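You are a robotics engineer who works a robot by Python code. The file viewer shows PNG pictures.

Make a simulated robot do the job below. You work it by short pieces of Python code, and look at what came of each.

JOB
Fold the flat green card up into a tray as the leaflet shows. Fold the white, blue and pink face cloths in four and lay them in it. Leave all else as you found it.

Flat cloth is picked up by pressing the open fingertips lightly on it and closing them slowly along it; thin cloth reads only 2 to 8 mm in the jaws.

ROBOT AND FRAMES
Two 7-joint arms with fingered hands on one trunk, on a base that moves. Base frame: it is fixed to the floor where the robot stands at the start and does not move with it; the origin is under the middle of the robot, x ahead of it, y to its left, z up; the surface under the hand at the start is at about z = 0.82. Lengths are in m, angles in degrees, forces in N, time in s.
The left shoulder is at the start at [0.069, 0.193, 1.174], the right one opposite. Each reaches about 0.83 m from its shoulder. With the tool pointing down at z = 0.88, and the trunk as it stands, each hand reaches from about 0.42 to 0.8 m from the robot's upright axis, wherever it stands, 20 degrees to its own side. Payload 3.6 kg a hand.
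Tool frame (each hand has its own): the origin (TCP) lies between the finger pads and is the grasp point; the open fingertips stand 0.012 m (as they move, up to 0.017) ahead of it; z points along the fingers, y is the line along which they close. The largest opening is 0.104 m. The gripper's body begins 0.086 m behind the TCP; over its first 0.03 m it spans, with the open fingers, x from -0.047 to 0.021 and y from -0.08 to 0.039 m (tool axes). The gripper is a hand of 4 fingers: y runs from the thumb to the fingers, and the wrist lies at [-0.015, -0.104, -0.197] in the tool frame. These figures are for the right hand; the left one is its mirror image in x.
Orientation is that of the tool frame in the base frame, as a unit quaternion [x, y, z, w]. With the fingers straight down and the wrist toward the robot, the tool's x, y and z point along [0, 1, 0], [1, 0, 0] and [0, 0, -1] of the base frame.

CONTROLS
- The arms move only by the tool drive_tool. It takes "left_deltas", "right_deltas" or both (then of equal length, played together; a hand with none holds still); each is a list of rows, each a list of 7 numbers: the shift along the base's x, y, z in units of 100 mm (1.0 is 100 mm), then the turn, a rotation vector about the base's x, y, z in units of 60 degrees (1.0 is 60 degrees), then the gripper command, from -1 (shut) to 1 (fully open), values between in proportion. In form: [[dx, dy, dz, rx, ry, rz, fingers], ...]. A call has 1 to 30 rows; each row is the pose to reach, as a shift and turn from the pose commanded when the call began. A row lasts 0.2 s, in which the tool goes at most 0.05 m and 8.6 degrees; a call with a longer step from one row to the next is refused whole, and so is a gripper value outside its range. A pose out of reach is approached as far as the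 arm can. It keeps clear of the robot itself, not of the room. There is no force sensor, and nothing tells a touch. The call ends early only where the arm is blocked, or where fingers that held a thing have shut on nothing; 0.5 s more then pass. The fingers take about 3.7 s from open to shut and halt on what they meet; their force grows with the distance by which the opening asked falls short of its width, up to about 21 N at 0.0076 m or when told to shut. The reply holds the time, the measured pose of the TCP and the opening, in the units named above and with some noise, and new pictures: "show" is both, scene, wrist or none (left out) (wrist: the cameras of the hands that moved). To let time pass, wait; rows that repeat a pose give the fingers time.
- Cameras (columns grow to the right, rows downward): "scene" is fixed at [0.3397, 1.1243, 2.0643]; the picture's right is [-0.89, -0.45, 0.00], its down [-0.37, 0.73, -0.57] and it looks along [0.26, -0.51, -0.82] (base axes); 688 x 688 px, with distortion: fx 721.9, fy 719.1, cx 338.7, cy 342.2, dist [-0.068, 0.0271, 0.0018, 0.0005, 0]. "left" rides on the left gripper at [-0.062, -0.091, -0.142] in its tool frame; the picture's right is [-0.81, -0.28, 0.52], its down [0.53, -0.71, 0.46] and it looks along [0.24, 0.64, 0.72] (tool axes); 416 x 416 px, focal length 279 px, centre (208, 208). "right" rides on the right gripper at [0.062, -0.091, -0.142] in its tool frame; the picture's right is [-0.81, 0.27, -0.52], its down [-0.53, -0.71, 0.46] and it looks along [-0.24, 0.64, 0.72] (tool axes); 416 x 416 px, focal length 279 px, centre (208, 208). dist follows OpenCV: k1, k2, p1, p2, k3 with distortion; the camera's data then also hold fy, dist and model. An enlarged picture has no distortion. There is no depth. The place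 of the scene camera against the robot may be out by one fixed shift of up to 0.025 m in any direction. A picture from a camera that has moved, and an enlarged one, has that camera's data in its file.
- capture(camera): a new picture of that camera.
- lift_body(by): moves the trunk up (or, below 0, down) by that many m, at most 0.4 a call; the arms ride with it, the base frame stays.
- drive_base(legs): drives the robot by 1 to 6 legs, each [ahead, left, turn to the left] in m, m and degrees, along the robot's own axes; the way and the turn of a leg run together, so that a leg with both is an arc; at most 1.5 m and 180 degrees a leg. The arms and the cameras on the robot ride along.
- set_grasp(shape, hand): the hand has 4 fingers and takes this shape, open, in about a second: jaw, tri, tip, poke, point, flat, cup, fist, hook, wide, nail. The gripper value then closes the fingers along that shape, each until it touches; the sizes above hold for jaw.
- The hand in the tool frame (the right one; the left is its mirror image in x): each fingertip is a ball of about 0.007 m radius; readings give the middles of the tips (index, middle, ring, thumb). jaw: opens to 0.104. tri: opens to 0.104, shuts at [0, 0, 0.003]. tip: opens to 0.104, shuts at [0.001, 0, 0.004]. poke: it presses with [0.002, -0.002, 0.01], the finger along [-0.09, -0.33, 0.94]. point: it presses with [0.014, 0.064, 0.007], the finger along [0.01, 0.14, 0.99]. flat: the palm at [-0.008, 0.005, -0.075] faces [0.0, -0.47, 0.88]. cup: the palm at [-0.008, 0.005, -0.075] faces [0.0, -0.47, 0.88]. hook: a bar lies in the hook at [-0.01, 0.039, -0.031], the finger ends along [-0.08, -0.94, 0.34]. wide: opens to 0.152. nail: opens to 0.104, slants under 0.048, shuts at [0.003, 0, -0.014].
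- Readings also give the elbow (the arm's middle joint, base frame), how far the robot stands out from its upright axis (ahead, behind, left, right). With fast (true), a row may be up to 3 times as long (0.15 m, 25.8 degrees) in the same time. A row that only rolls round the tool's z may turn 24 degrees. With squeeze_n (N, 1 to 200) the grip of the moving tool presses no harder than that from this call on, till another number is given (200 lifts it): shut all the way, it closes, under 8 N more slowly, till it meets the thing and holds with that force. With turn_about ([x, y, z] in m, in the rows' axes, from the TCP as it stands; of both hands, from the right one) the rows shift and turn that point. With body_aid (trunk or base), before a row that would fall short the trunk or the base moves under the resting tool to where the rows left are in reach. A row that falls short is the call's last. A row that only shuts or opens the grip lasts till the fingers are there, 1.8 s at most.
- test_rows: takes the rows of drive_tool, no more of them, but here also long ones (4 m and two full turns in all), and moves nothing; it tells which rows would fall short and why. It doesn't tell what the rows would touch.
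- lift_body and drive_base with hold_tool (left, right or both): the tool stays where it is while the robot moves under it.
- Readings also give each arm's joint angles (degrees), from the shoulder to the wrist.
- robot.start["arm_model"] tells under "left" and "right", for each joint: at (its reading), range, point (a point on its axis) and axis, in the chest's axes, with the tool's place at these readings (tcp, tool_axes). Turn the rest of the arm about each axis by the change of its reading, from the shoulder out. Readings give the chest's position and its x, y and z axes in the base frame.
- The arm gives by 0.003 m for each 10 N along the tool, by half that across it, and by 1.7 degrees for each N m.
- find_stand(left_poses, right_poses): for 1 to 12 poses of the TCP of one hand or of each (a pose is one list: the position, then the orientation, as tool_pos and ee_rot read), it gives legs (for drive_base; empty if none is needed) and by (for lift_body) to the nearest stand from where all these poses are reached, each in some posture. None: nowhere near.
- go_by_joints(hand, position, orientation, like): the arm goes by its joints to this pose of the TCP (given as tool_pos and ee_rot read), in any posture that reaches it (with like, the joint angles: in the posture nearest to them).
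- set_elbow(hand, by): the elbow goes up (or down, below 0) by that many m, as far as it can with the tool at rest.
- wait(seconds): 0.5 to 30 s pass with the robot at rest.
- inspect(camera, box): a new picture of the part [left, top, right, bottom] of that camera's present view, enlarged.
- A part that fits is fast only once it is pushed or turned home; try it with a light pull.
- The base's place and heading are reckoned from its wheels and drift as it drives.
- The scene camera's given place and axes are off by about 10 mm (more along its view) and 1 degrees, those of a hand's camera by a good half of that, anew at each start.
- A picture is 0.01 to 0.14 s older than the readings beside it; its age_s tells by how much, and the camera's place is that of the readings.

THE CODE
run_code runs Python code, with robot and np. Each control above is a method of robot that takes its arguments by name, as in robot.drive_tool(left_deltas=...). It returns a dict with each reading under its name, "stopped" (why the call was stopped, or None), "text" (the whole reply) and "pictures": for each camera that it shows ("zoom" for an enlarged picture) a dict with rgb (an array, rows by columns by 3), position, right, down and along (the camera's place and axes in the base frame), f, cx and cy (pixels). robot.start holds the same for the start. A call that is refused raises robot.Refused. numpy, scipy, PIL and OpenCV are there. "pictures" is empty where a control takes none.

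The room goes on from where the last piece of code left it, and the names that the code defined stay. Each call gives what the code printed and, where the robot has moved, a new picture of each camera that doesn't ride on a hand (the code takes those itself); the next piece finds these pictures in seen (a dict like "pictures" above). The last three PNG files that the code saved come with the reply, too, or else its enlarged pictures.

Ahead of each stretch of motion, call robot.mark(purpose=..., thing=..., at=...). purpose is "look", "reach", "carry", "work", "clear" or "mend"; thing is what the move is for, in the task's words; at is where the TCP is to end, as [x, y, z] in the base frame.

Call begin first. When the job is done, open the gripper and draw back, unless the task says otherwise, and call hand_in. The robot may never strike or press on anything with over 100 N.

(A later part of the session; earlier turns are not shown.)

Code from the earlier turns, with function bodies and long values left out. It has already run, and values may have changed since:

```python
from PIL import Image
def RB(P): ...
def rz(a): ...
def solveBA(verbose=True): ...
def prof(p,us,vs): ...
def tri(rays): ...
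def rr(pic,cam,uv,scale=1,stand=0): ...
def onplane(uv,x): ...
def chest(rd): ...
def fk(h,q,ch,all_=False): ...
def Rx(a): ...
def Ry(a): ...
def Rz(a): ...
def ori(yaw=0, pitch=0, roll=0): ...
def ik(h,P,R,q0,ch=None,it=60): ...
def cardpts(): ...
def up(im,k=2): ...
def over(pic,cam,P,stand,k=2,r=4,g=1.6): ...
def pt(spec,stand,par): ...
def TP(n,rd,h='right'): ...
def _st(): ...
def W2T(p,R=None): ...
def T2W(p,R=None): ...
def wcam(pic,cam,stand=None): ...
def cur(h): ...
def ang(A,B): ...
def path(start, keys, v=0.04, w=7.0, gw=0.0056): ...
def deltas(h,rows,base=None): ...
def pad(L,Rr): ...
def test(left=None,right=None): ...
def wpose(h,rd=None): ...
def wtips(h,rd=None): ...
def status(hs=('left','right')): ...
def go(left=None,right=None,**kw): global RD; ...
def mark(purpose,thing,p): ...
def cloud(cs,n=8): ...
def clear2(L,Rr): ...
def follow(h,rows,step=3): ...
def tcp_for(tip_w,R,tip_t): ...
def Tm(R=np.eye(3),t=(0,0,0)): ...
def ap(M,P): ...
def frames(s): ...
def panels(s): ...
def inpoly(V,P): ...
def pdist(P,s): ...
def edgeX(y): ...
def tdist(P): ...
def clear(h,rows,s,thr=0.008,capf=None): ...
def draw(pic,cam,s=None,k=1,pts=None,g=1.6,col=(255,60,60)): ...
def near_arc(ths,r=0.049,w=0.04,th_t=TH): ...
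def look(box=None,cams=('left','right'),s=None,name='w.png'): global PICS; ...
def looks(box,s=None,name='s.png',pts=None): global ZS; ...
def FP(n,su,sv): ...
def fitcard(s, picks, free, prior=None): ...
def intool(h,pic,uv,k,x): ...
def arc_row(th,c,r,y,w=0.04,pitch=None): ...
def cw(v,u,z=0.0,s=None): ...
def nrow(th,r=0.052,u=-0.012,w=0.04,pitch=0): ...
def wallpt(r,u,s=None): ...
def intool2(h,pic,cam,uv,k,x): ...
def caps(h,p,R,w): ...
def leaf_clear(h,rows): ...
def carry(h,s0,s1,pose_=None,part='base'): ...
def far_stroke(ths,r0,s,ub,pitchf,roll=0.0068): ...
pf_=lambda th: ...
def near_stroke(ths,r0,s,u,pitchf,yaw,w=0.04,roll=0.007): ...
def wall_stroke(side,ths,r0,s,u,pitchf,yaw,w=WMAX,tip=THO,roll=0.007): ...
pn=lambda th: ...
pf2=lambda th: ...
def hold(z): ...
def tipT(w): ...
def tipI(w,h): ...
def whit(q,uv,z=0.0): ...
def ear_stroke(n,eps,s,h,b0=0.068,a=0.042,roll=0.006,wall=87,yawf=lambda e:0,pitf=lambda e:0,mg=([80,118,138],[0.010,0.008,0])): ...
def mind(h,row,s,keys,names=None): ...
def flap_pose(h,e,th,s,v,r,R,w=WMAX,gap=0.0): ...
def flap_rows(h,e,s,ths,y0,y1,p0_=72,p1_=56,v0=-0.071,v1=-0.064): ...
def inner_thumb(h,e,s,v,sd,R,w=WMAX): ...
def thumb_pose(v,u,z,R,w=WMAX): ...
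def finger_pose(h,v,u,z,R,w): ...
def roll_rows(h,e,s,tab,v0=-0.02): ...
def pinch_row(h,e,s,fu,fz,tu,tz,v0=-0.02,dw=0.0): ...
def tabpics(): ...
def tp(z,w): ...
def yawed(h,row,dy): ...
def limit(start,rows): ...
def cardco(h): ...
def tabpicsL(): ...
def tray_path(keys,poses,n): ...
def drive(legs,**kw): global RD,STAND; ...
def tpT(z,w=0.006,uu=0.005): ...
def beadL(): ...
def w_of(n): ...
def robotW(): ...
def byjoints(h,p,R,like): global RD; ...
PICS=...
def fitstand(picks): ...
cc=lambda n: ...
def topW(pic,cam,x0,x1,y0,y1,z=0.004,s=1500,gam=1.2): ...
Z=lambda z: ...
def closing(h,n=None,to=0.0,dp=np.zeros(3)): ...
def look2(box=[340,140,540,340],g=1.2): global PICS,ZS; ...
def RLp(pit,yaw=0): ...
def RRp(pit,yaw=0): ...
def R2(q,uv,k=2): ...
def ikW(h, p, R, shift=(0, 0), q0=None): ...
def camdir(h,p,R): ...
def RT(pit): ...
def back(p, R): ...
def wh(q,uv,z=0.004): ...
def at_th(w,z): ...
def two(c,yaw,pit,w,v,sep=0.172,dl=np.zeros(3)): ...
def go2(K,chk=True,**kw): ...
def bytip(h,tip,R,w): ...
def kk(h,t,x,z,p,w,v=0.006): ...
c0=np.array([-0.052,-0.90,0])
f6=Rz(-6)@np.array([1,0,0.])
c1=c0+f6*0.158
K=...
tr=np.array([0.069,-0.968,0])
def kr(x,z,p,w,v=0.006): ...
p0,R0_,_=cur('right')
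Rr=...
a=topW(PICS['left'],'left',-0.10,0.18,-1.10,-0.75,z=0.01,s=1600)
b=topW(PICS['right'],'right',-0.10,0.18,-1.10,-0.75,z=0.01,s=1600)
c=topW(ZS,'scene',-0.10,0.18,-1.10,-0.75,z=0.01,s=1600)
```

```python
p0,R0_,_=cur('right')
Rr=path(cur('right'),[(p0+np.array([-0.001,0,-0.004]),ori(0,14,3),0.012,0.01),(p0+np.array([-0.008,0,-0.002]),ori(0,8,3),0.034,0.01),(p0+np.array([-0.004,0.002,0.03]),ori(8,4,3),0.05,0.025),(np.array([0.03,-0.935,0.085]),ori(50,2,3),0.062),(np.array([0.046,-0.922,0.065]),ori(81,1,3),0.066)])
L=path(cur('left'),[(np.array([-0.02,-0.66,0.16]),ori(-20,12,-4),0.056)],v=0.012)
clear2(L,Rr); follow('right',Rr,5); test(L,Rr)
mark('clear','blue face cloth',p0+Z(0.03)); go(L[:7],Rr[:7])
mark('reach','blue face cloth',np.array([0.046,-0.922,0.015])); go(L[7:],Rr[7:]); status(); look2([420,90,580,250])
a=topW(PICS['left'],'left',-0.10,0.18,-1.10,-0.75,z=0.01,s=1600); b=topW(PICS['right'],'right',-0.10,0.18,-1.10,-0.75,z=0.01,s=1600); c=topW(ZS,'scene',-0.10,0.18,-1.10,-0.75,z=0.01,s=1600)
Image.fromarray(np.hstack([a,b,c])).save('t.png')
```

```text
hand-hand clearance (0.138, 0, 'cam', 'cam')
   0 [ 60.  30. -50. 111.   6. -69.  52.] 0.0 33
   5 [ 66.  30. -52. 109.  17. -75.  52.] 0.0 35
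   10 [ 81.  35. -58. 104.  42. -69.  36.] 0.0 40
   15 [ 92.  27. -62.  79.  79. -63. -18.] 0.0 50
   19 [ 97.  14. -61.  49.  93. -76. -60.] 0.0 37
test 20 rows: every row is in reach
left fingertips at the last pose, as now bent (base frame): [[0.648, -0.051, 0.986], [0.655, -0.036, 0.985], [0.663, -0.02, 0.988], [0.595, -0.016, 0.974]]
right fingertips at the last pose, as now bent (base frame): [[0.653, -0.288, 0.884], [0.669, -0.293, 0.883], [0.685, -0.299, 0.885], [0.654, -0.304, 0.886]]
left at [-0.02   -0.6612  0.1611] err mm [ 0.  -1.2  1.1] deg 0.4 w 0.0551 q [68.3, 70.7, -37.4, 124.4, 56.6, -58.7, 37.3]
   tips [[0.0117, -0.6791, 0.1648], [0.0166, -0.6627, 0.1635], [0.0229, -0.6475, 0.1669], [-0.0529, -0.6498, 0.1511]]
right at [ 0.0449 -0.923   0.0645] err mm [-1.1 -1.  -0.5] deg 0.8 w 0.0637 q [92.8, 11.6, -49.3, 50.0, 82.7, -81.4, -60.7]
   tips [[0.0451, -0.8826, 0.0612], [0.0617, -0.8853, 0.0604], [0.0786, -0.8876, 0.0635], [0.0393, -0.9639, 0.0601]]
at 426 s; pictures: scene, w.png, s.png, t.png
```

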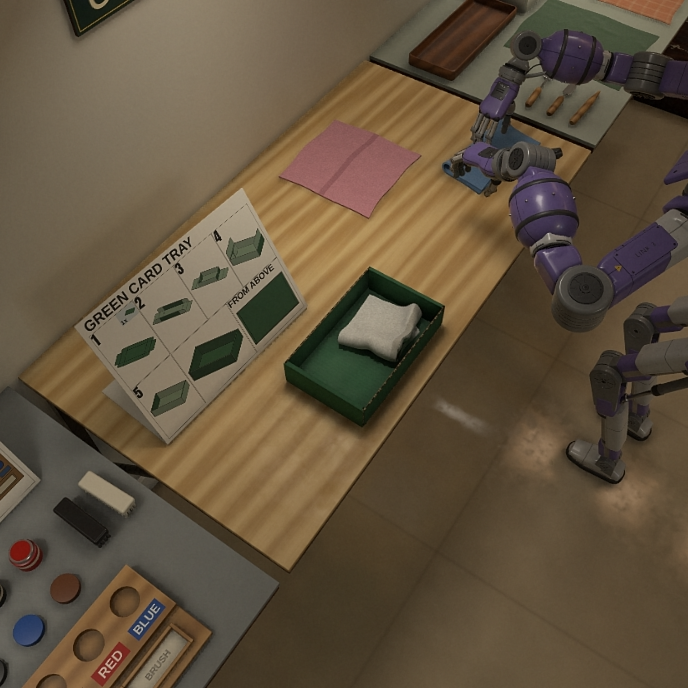

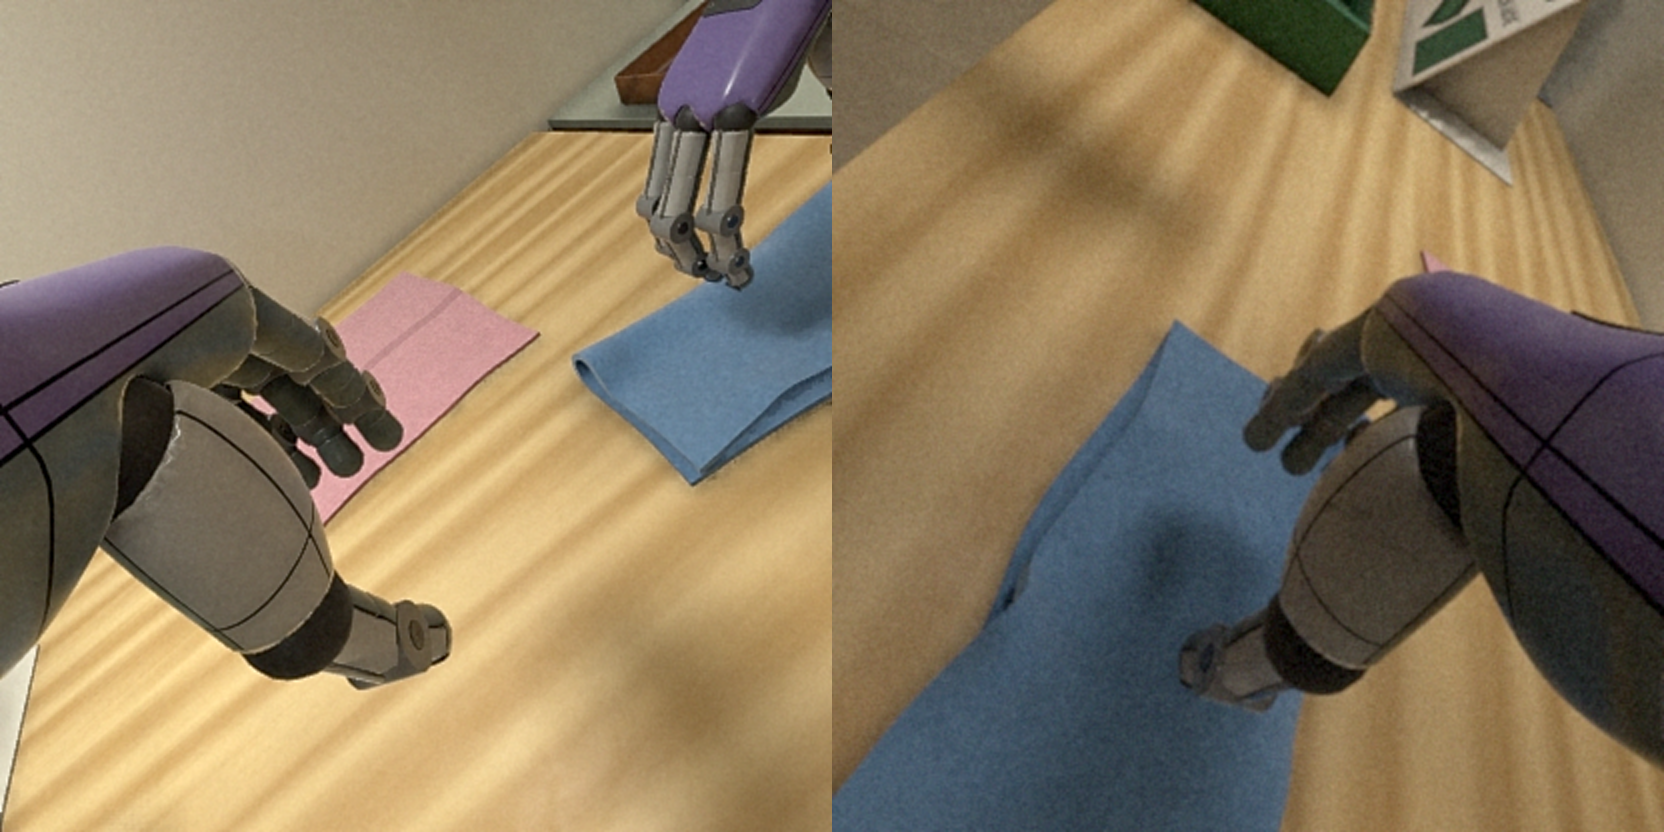

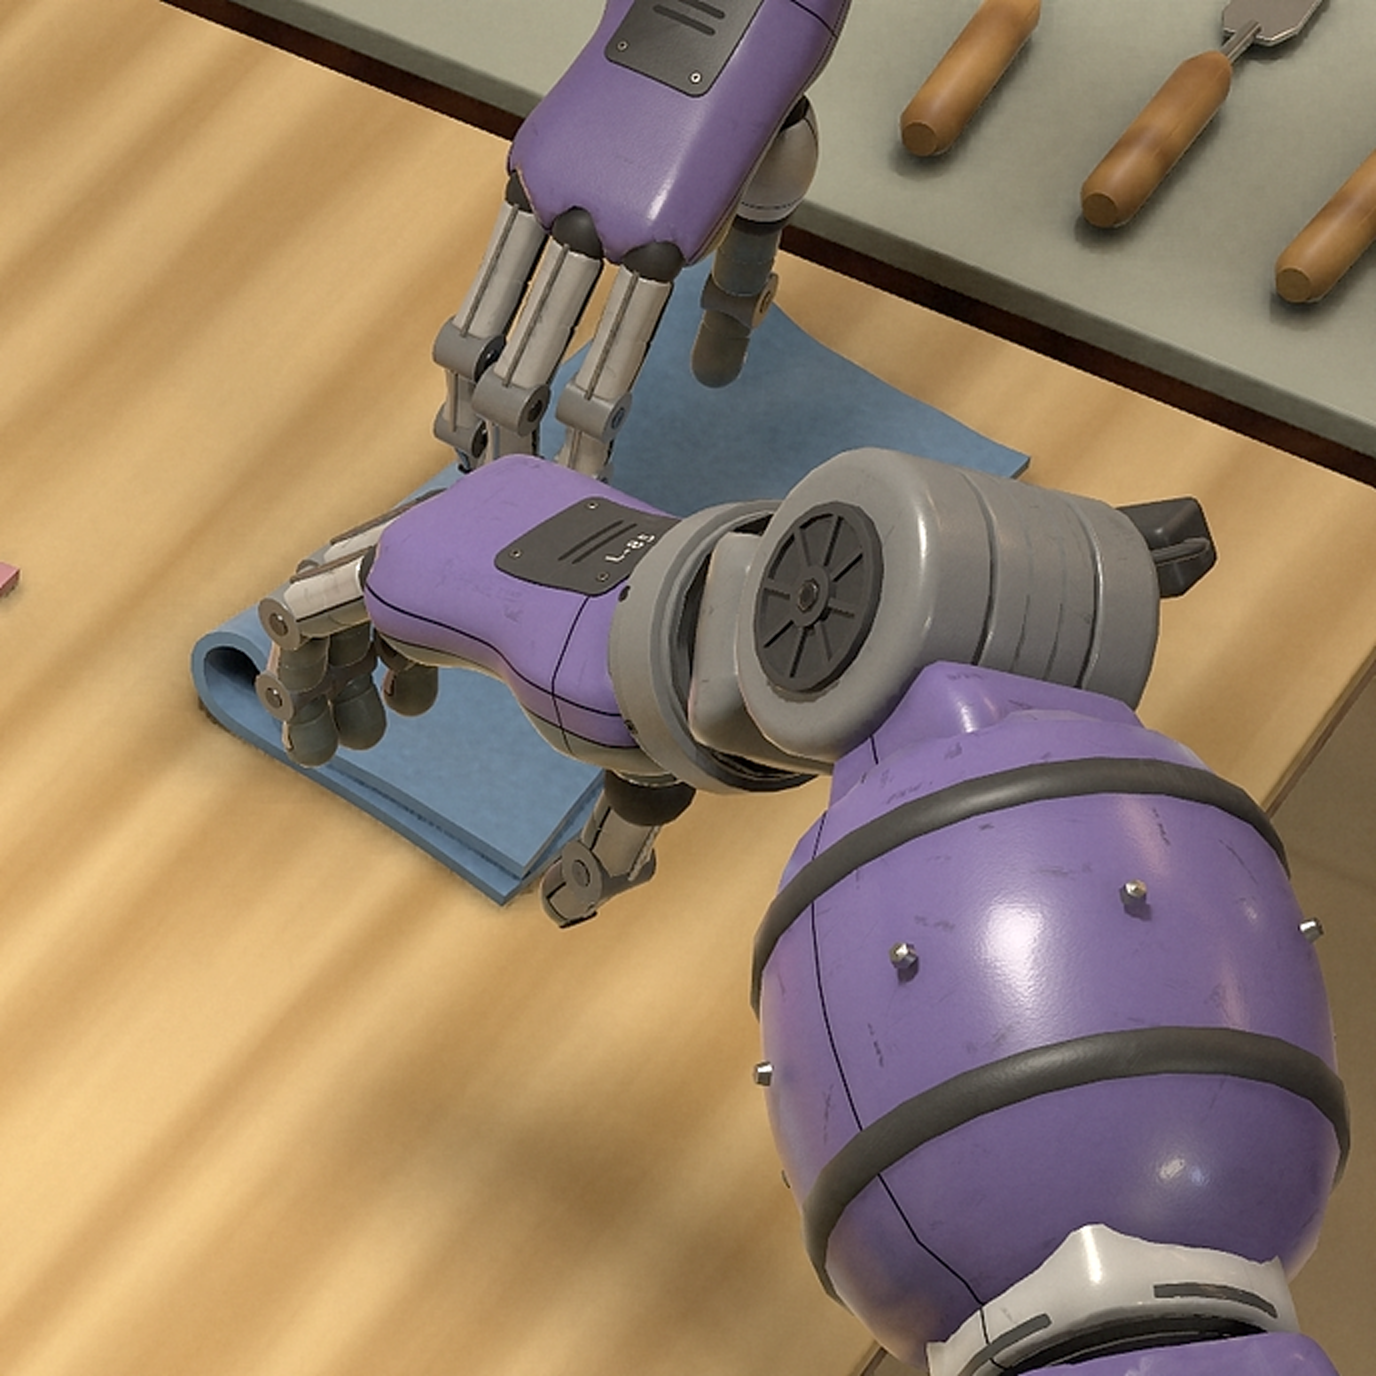

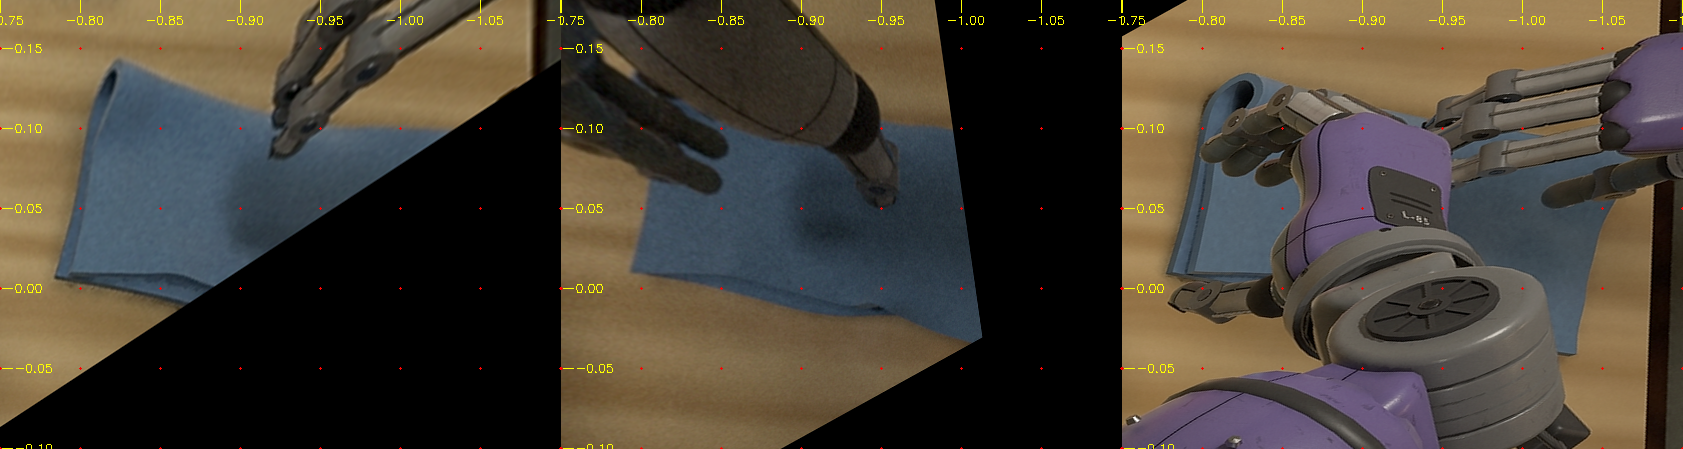

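```python
G2=np.array([0.043,-0.922,0])+Rz(-9.5)@np.array([0,0.010,0]); R2R=ori(80.5,0.5,4)
Rr=path(cur('right'),[(G2+Z(0.027),R2R,0.066,0.02),(G2+Z(0.0152),R2R,0.066,0.006)])
mark('reach','blue face cloth',G2+Z(0.0152)); go(None,Rr); status()
mark('work','blue face cloth',G2+Z(0.0152))
go(None,closing('right',to=0.03),squeeze_n=12); status(); look2([420,90,580,250])
a=topW(PICS['left'],'left',-0.10,0.18,-1.10,-0.75,z=0.01,s=1600); b=topW(PICS['right'],'right',-0.10,0.18,-1.10,-0.75,z=0.01,s=1600); c=topW(ZS,'scene',-0.10,0.18,-1.10,-0.75,z=0.01,s=1600)
Image.fromarray(np.hstack([a,b,c])).save('t.png')
```

```text
left at [-0.0203 -0.6613  0.1613] err mm [-0.3 -1.3  1.3] deg 0.4 w 0.0551 q [68.3, 70.7, -37.4, 124.4, 56.6, -58.7, 37.3]
   tips [[0.0115, -0.6792, 0.165], [0.0163, -0.6628, 0.1637], [0.0226, -0.6477, 0.1671], [-0.0531, -0.6499, 0.1513]]
right at [ 0.0436 -0.914   0.016 ] err mm [-1.  -1.9  0.8] deg 1.0 w 0.0637 q [90.2, 8.2, -49.8, 43.3, 81.0, -77.5, -65.2]
   tips [[0.0441, -0.8737, 0.0124], [0.0607, -0.8765, 0.0114], [0.0776, -0.8789, 0.0143], [0.0375, -0.9548, 0.012]]
left at [-0.0202 -0.6611  0.1612] err mm [-0.2 -1.1  1.2] deg 0.4 w 0.0551 q [68.3, 70.7, -37.4, 124.4, 56.6, -58.7, 37.3]
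   tips [[0.0115, -0.679, 0.1649], [0.0163, -0.6626, 0.1636], [0.0227, -0.6474, 0.167], [-0.0531, -0.6497, 0.1512]]
right at [ 0.0437 -0.9134  0.0158] err mm [-0.9 -1.2  0.6] deg 1.0 w 0.0241 q [90.2, 8.2, -49.8, 43.3, 81.0, -77.5, -65.2]
   tips [[0.041, -0.8952, 0.0139], [0.0574, -0.8952, 0.0122], [0.0738, -0.9006, 0.0138], [0.0406, -0.9255, 0.014]]
at 430 s; pictures: scene, w.png, s.png, t.png
```

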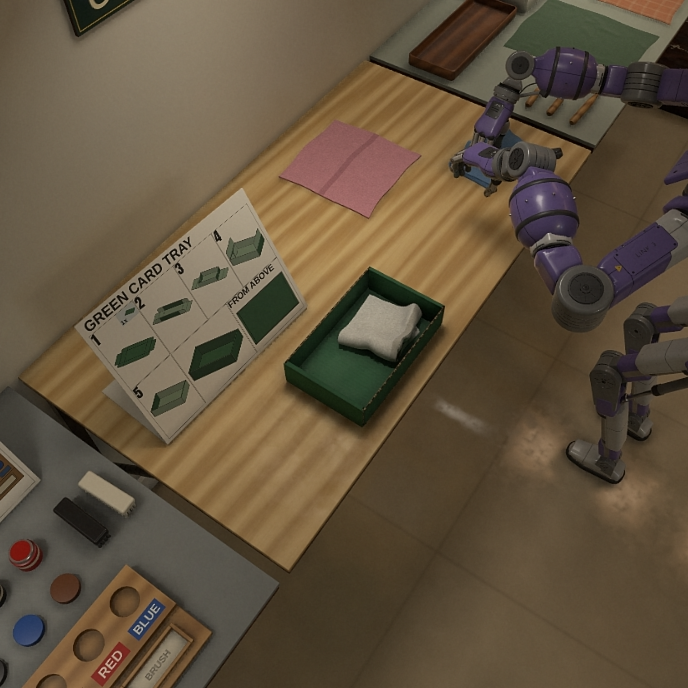

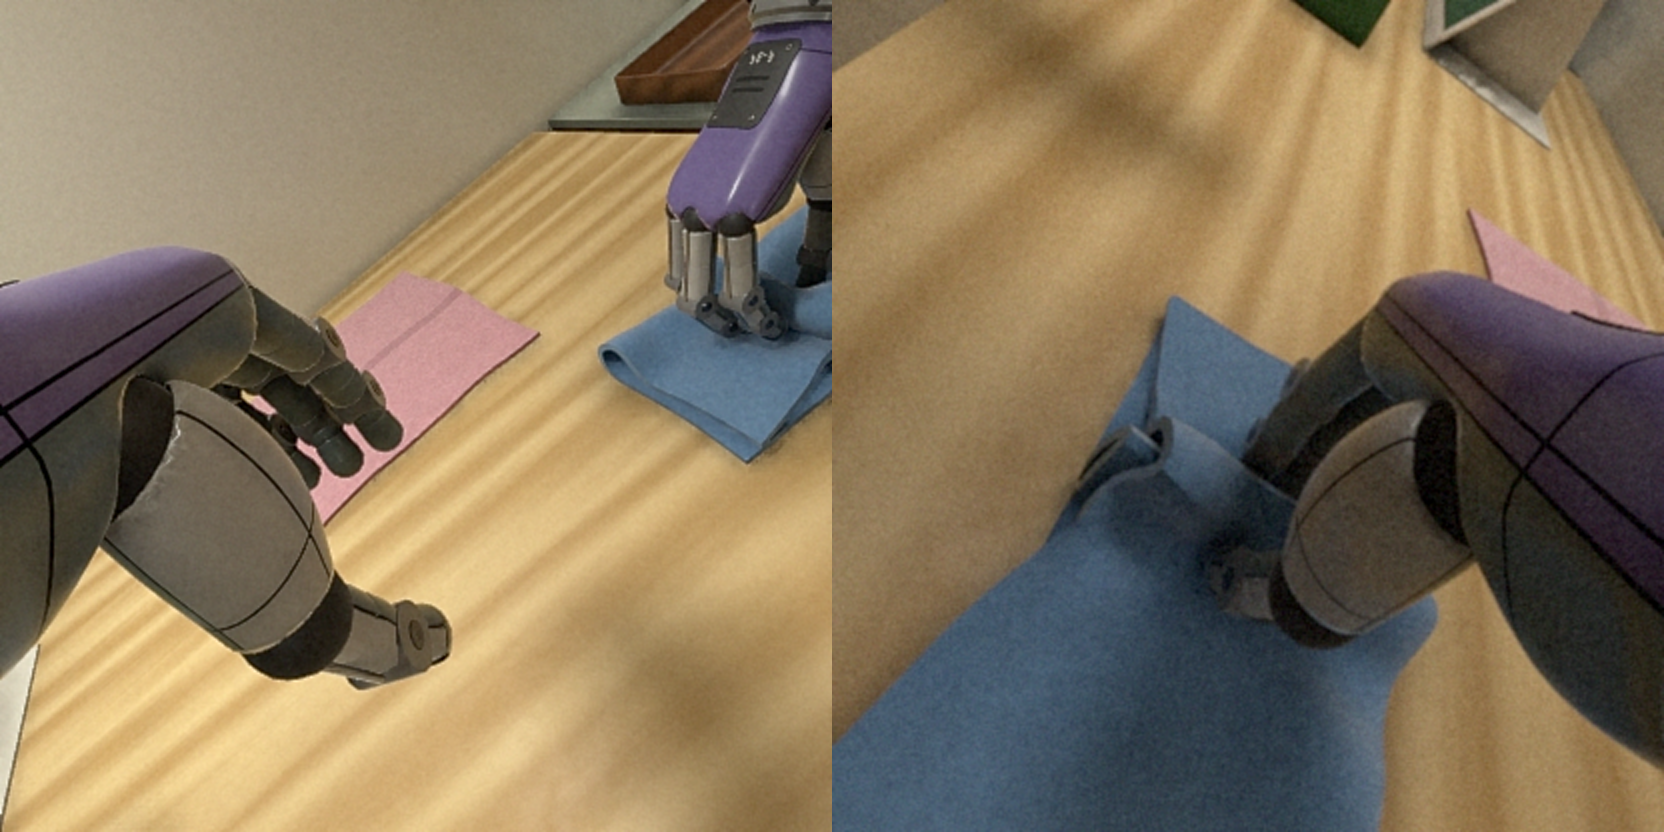

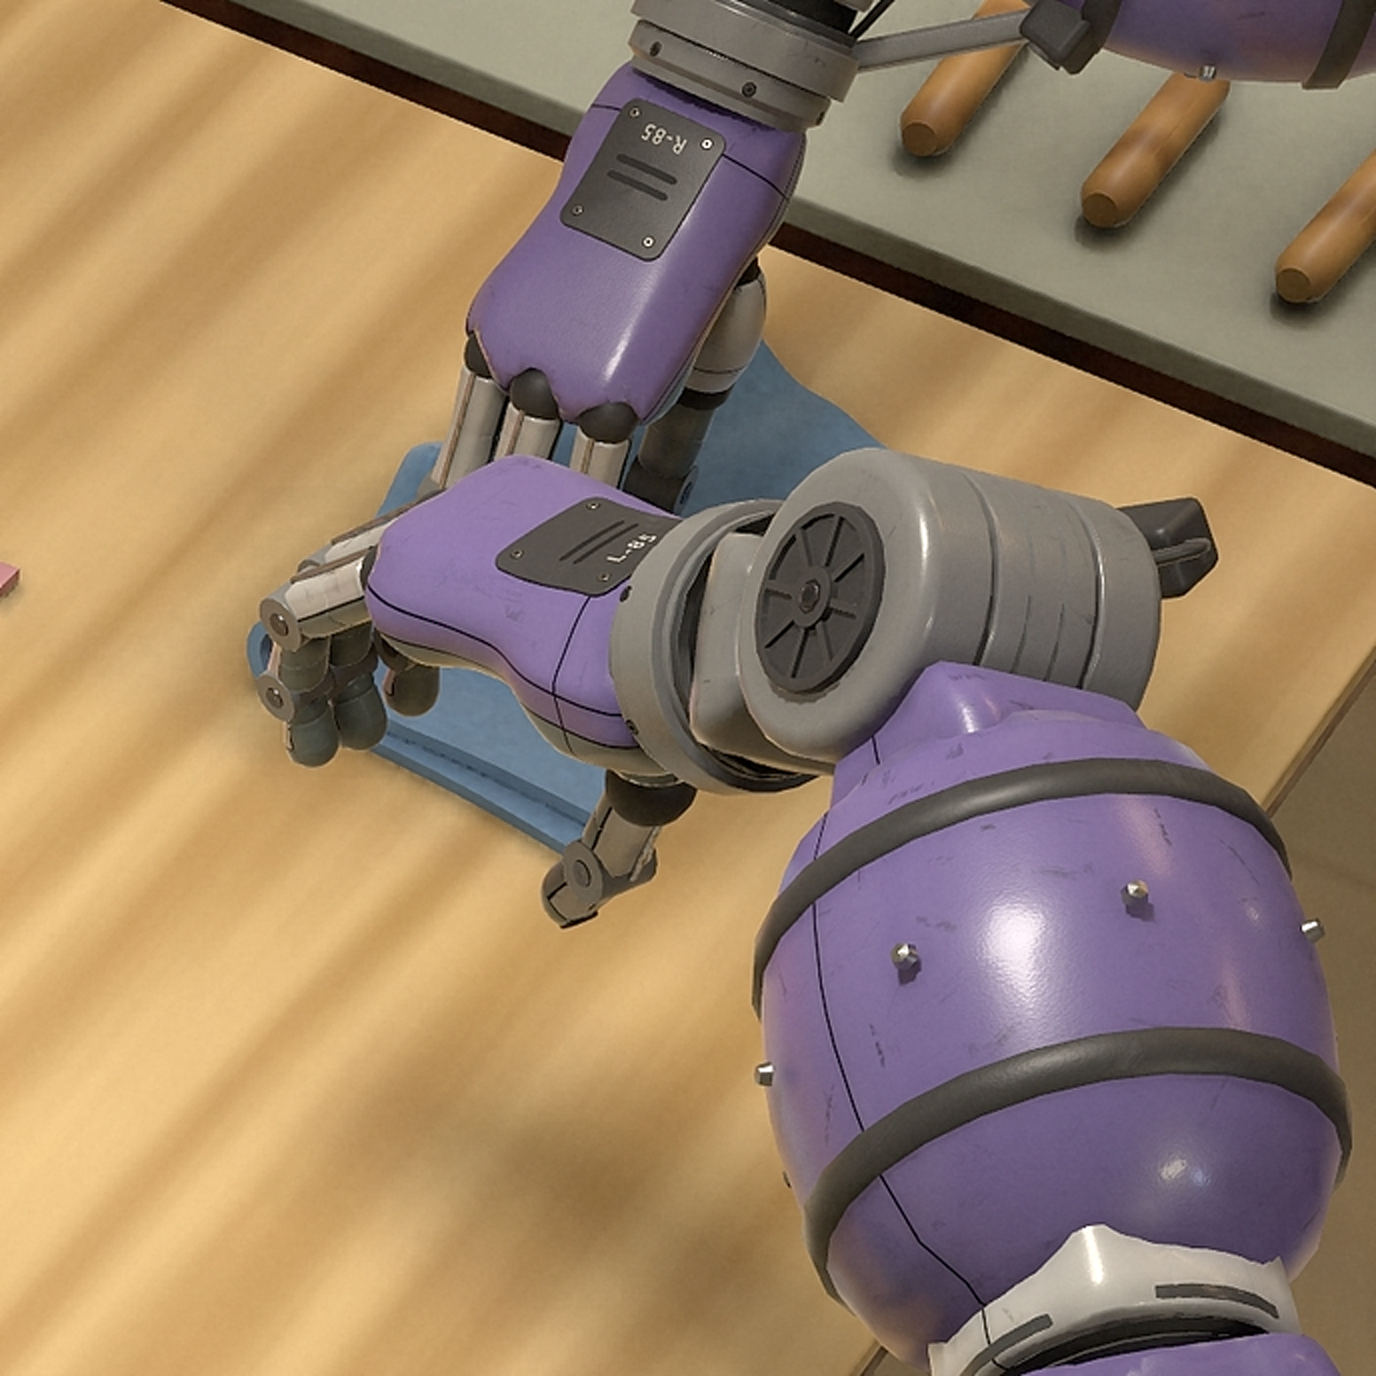

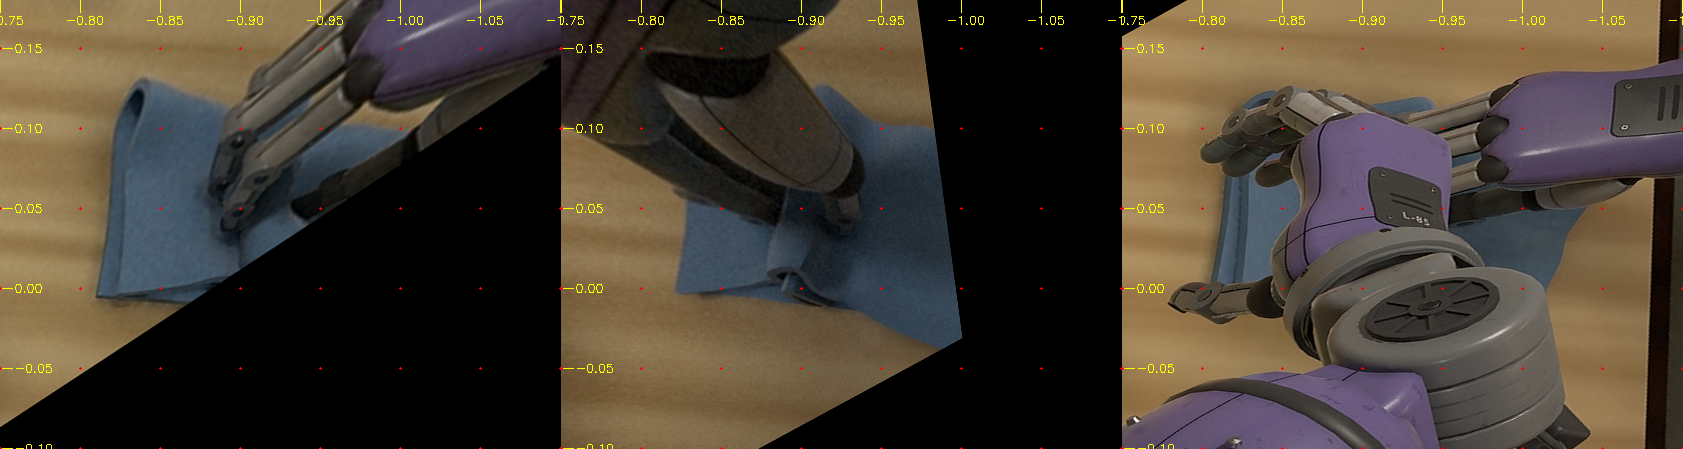

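```python
go(None,closing('right',to=0.0),squeeze_n=12); status()
rp,rh=robotW()
def rel(a,l,z): return np.r_[rp,0]+Rz(rh)@np.array([a,l,z])
PH=rel(0.55,0.15,0.21); RH=ori(rh+90,0,4)
Rr=path(cur('right'),[(G2+Z(0.06),R2R,0.0,0.012),(G2+Z(0.15),R2R,0.0,0.02),(G2+np.array([-0.005,0.04,0.205]),RH,0.0,0.025),(PH,RH,0.0,0.03)])
L=path(cur('left'),[(rel(0.47,0.42,0.20),ori(rh-25,12,-4),0.056)],v=0.016)
clear2(L,Rr); follow('right',Rr,5); follow('left',L,5); test(L,Rr)
mark('carry','blue face cloth',np.array([0.01,-0.235,0.03]))
go(L[:9],Rr[:9]); status(); look2([420,70,580,230])
```

```text
left at [-0.0203 -0.6612  0.1612] err mm [-0.3 -1.2  1.2] deg 0.4 w 0.0551 q [68.3, 70.7, -37.4, 124.4, 56.6, -58.7, 37.3]
   tips [[0.0114, -0.6791, 0.1649], [0.0163, -0.6627, 0.1636], [0.0226, -0.6476, 0.167], [-0.0532, -0.6498, 0.1512]]
right at [ 0.0437 -0.9139  0.016 ] err mm [-0.9 -1.7  0.8] deg 1.0 w 0.0149 q [90.2, 8.2, -49.8, 43.3, 81.0, -77.5, -65.1]
   tips [[0.0392, -0.9014, 0.0135], [0.0573, -0.9012, 0.0124], [0.073, -0.9078, 0.0147], [0.0423, -0.9242, 0.014]]
hand-hand clearance (0.2, 15, 'index1', 'mid0')
   0 [ 91.   8. -52.  43.  83. -77. -64.] 0.0 31
   5 [ 99.  13. -58.  51.  91. -80. -56.] 0.0 35
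   10 [111.  10. -62.  49.  99. -85. -50.] 0.0 30
   15 [113.  -2. -67.  52.  98. -78. -37.] 0.0 21
   0 [ 68.  73. -37. 124.  59. -56.  35.] 0.0 20
   5 [ 64.  89. -36. 118.  84. -41.  13.] 0.0 26
   10 [ 71.  98. -46. 106. 116. -40. -23.] 0.0 38
   12 [ 79.  98. -53. 102. 121. -44. -31.] 0.0 42
test 16 rows: every row is in reach
left fingertips at the last pose, as now bent (base frame): [[0.642, 0.131, 1.027], [0.653, 0.145, 1.026], [0.663, 0.158, 1.029], [0.59, 0.178, 1.013]]
right fingertips at the last pose, as now bent (base frame): [[0.632, -0.111, 1.029], [0.649, -0.112, 1.028], [0.665, -0.119, 1.03], [0.633, -0.134, 1.029]]
left at [-0.0379 -0.5258  0.1908] err mm [ 0.3 -1.1  1.8] deg 0.5 w 0.0551 q [62.0, 97.3, -37.6, 111.3, 106.2, -36.5, -10.0]
   tips [[-0.0089, -0.5478, 0.1947], [-0.0019, -0.5322, 0.1935], [0.0064, -0.518, 0.1969], [-0.0689, -0.5102, 0.1806]]
right at [ 0.0437 -0.9129  0.156 ] err mm [-0.9 -1.5 -0.6] deg 0.8 w 0.0119 q [100.7, 11.3, -48.2, 53.6, 84.5, -88.5, -51.5]
   tips [[0.0389, -0.8999, 0.152], [0.0564, -0.901, 0.1523], [0.0729, -0.9076, 0.1544], [0.0433, -0.9221, 0.1539]]
at 435 s; pictures: scene, w.png, s.png
```

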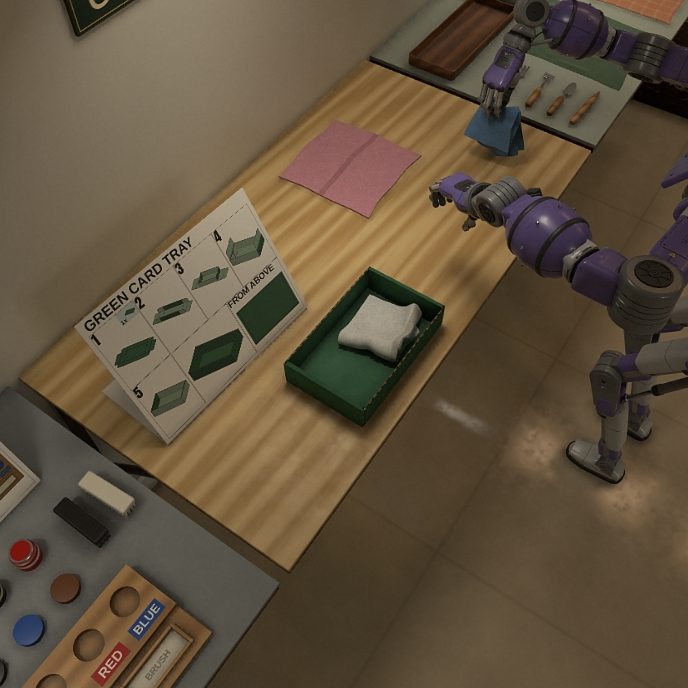

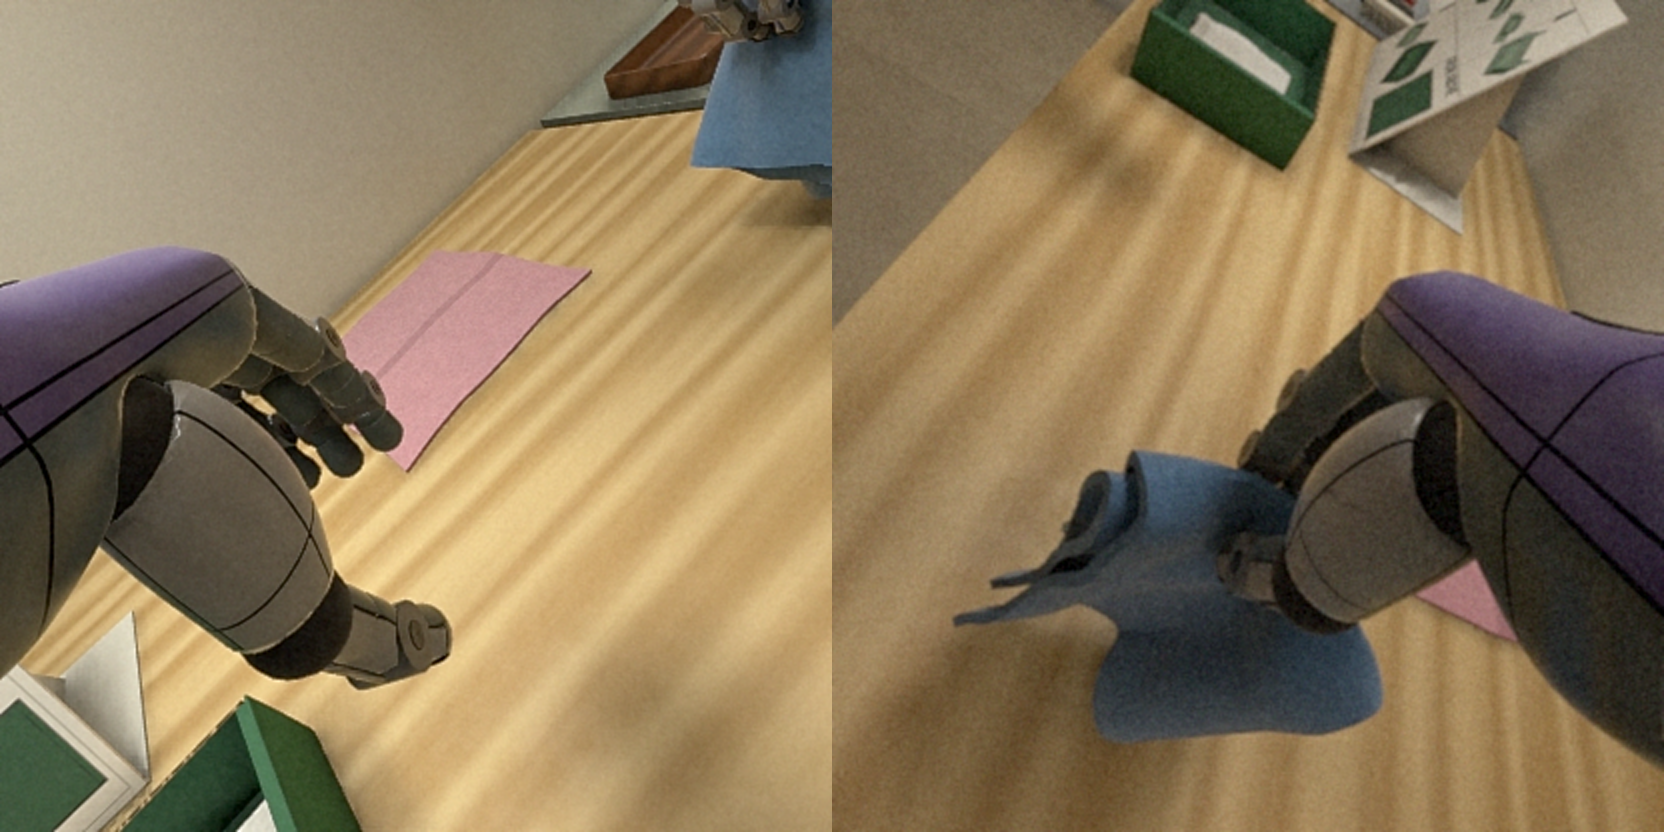

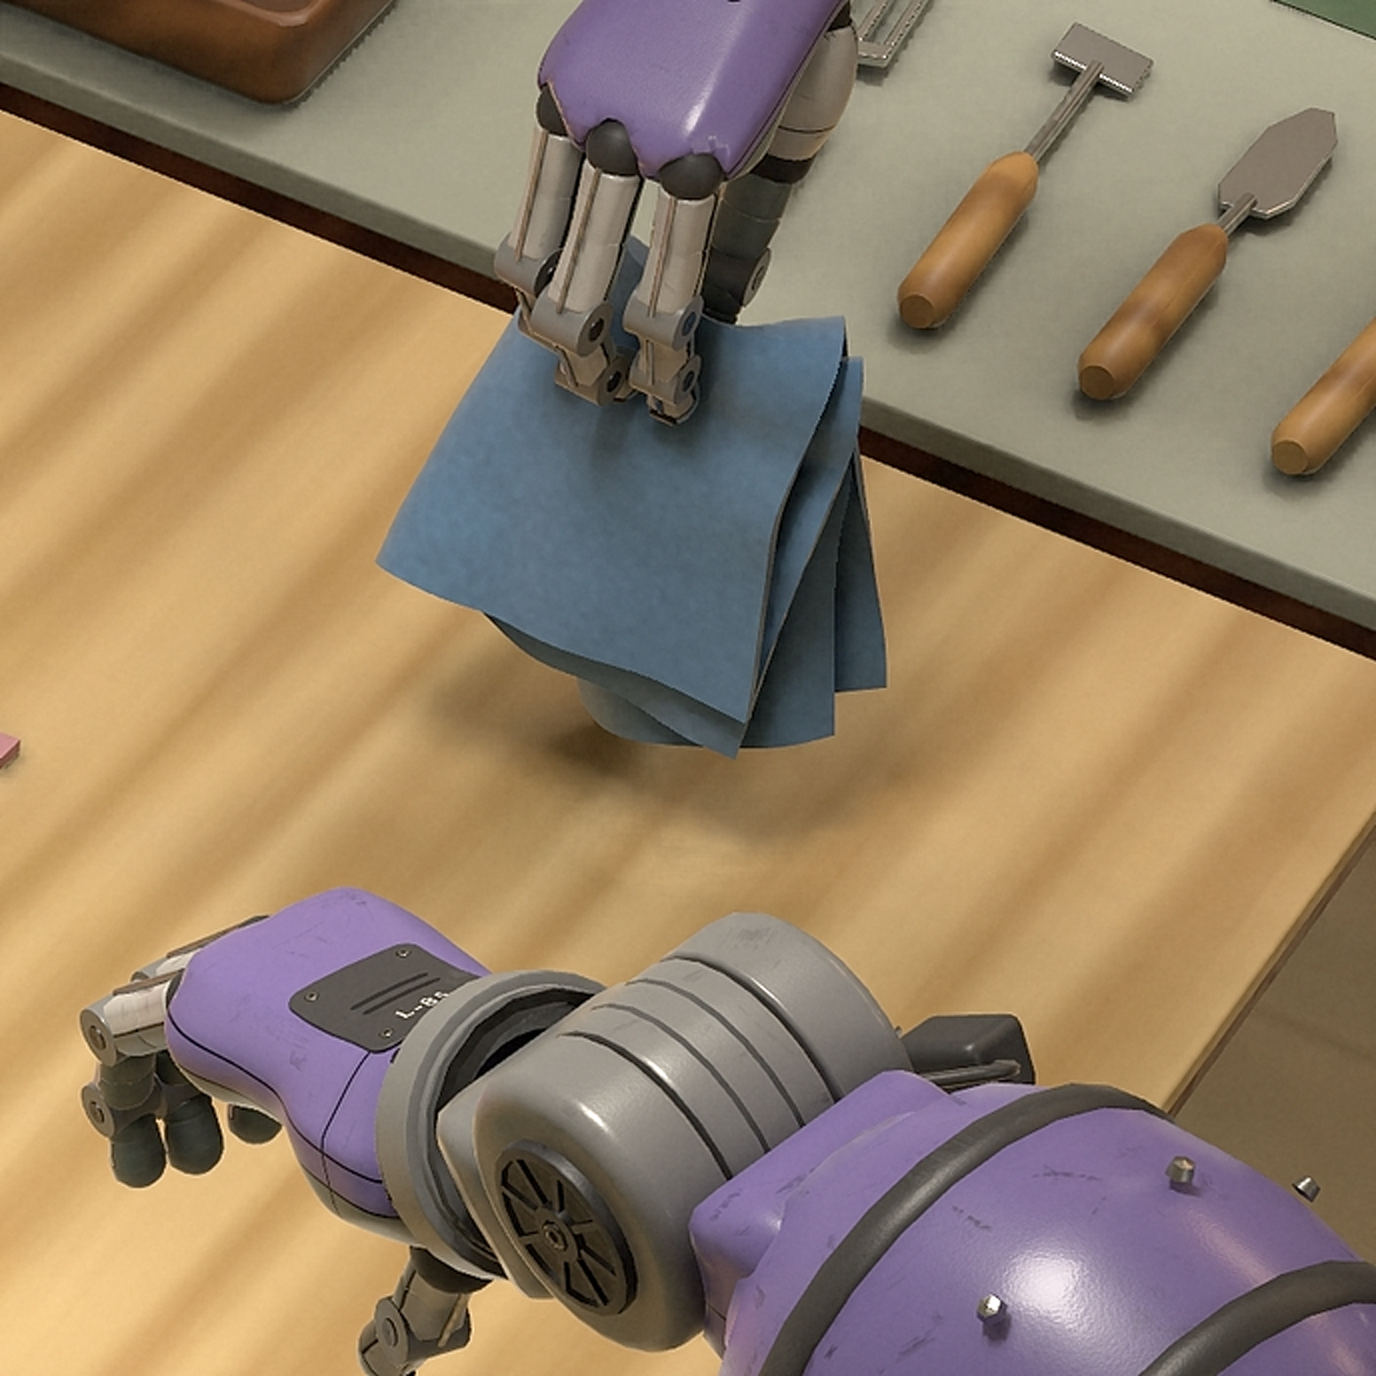

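```python
go(L[9:],Rr[9:])
def goto(goal,gh):
    rp,rh=robotW(); d=Rz(-(gh-rh)/2)@Rz(-rh)@np.r_[np.array(goal)-rp,0]
    drive([[float(d[0]),float(d[1]),float(gh-rh)]]); print(robotW())
goto((-0.548,-0.172),-2.0); status(); look2([240,240,460,460])
```

```text
stopped: None pose [  0.0673  -0.1479 -12.8   ] -> [ 0.1523  0.499  -9.1   ]
[]
(array([-0.54663237, -0.18815672]), np.float64(-2.5648363008910224))
left at [-0.0559  0.2115  0.2015] err mm [ 0.5 -1.3  1.4] deg 0.4 w 0.0551 q [66.5, 100.3, -42.9, 102.2, 125.2, -41.5, -32.7]
   tips [[-0.0269, 0.1896, 0.2055], [-0.0199, 0.2053, 0.2043], [-0.0117, 0.2194, 0.2077], [-0.0869, 0.227, 0.1912]]
right at [ 0.0105 -0.0621  0.2095] err mm [-0.8 -1.2 -0.8] deg 0.6 w 0.0119 q [109.1, -3.7, -57.9, 53.4, 87.9, -82.8, -36.6]
   tips [[0.0042, -0.0498, 0.2055], [0.0221, -0.0499, 0.2063], [0.0389, -0.0535, 0.2077], [0.0111, -0.0717, 0.2075]]
at 446 s; pictures: scene, w.png, s.png
```

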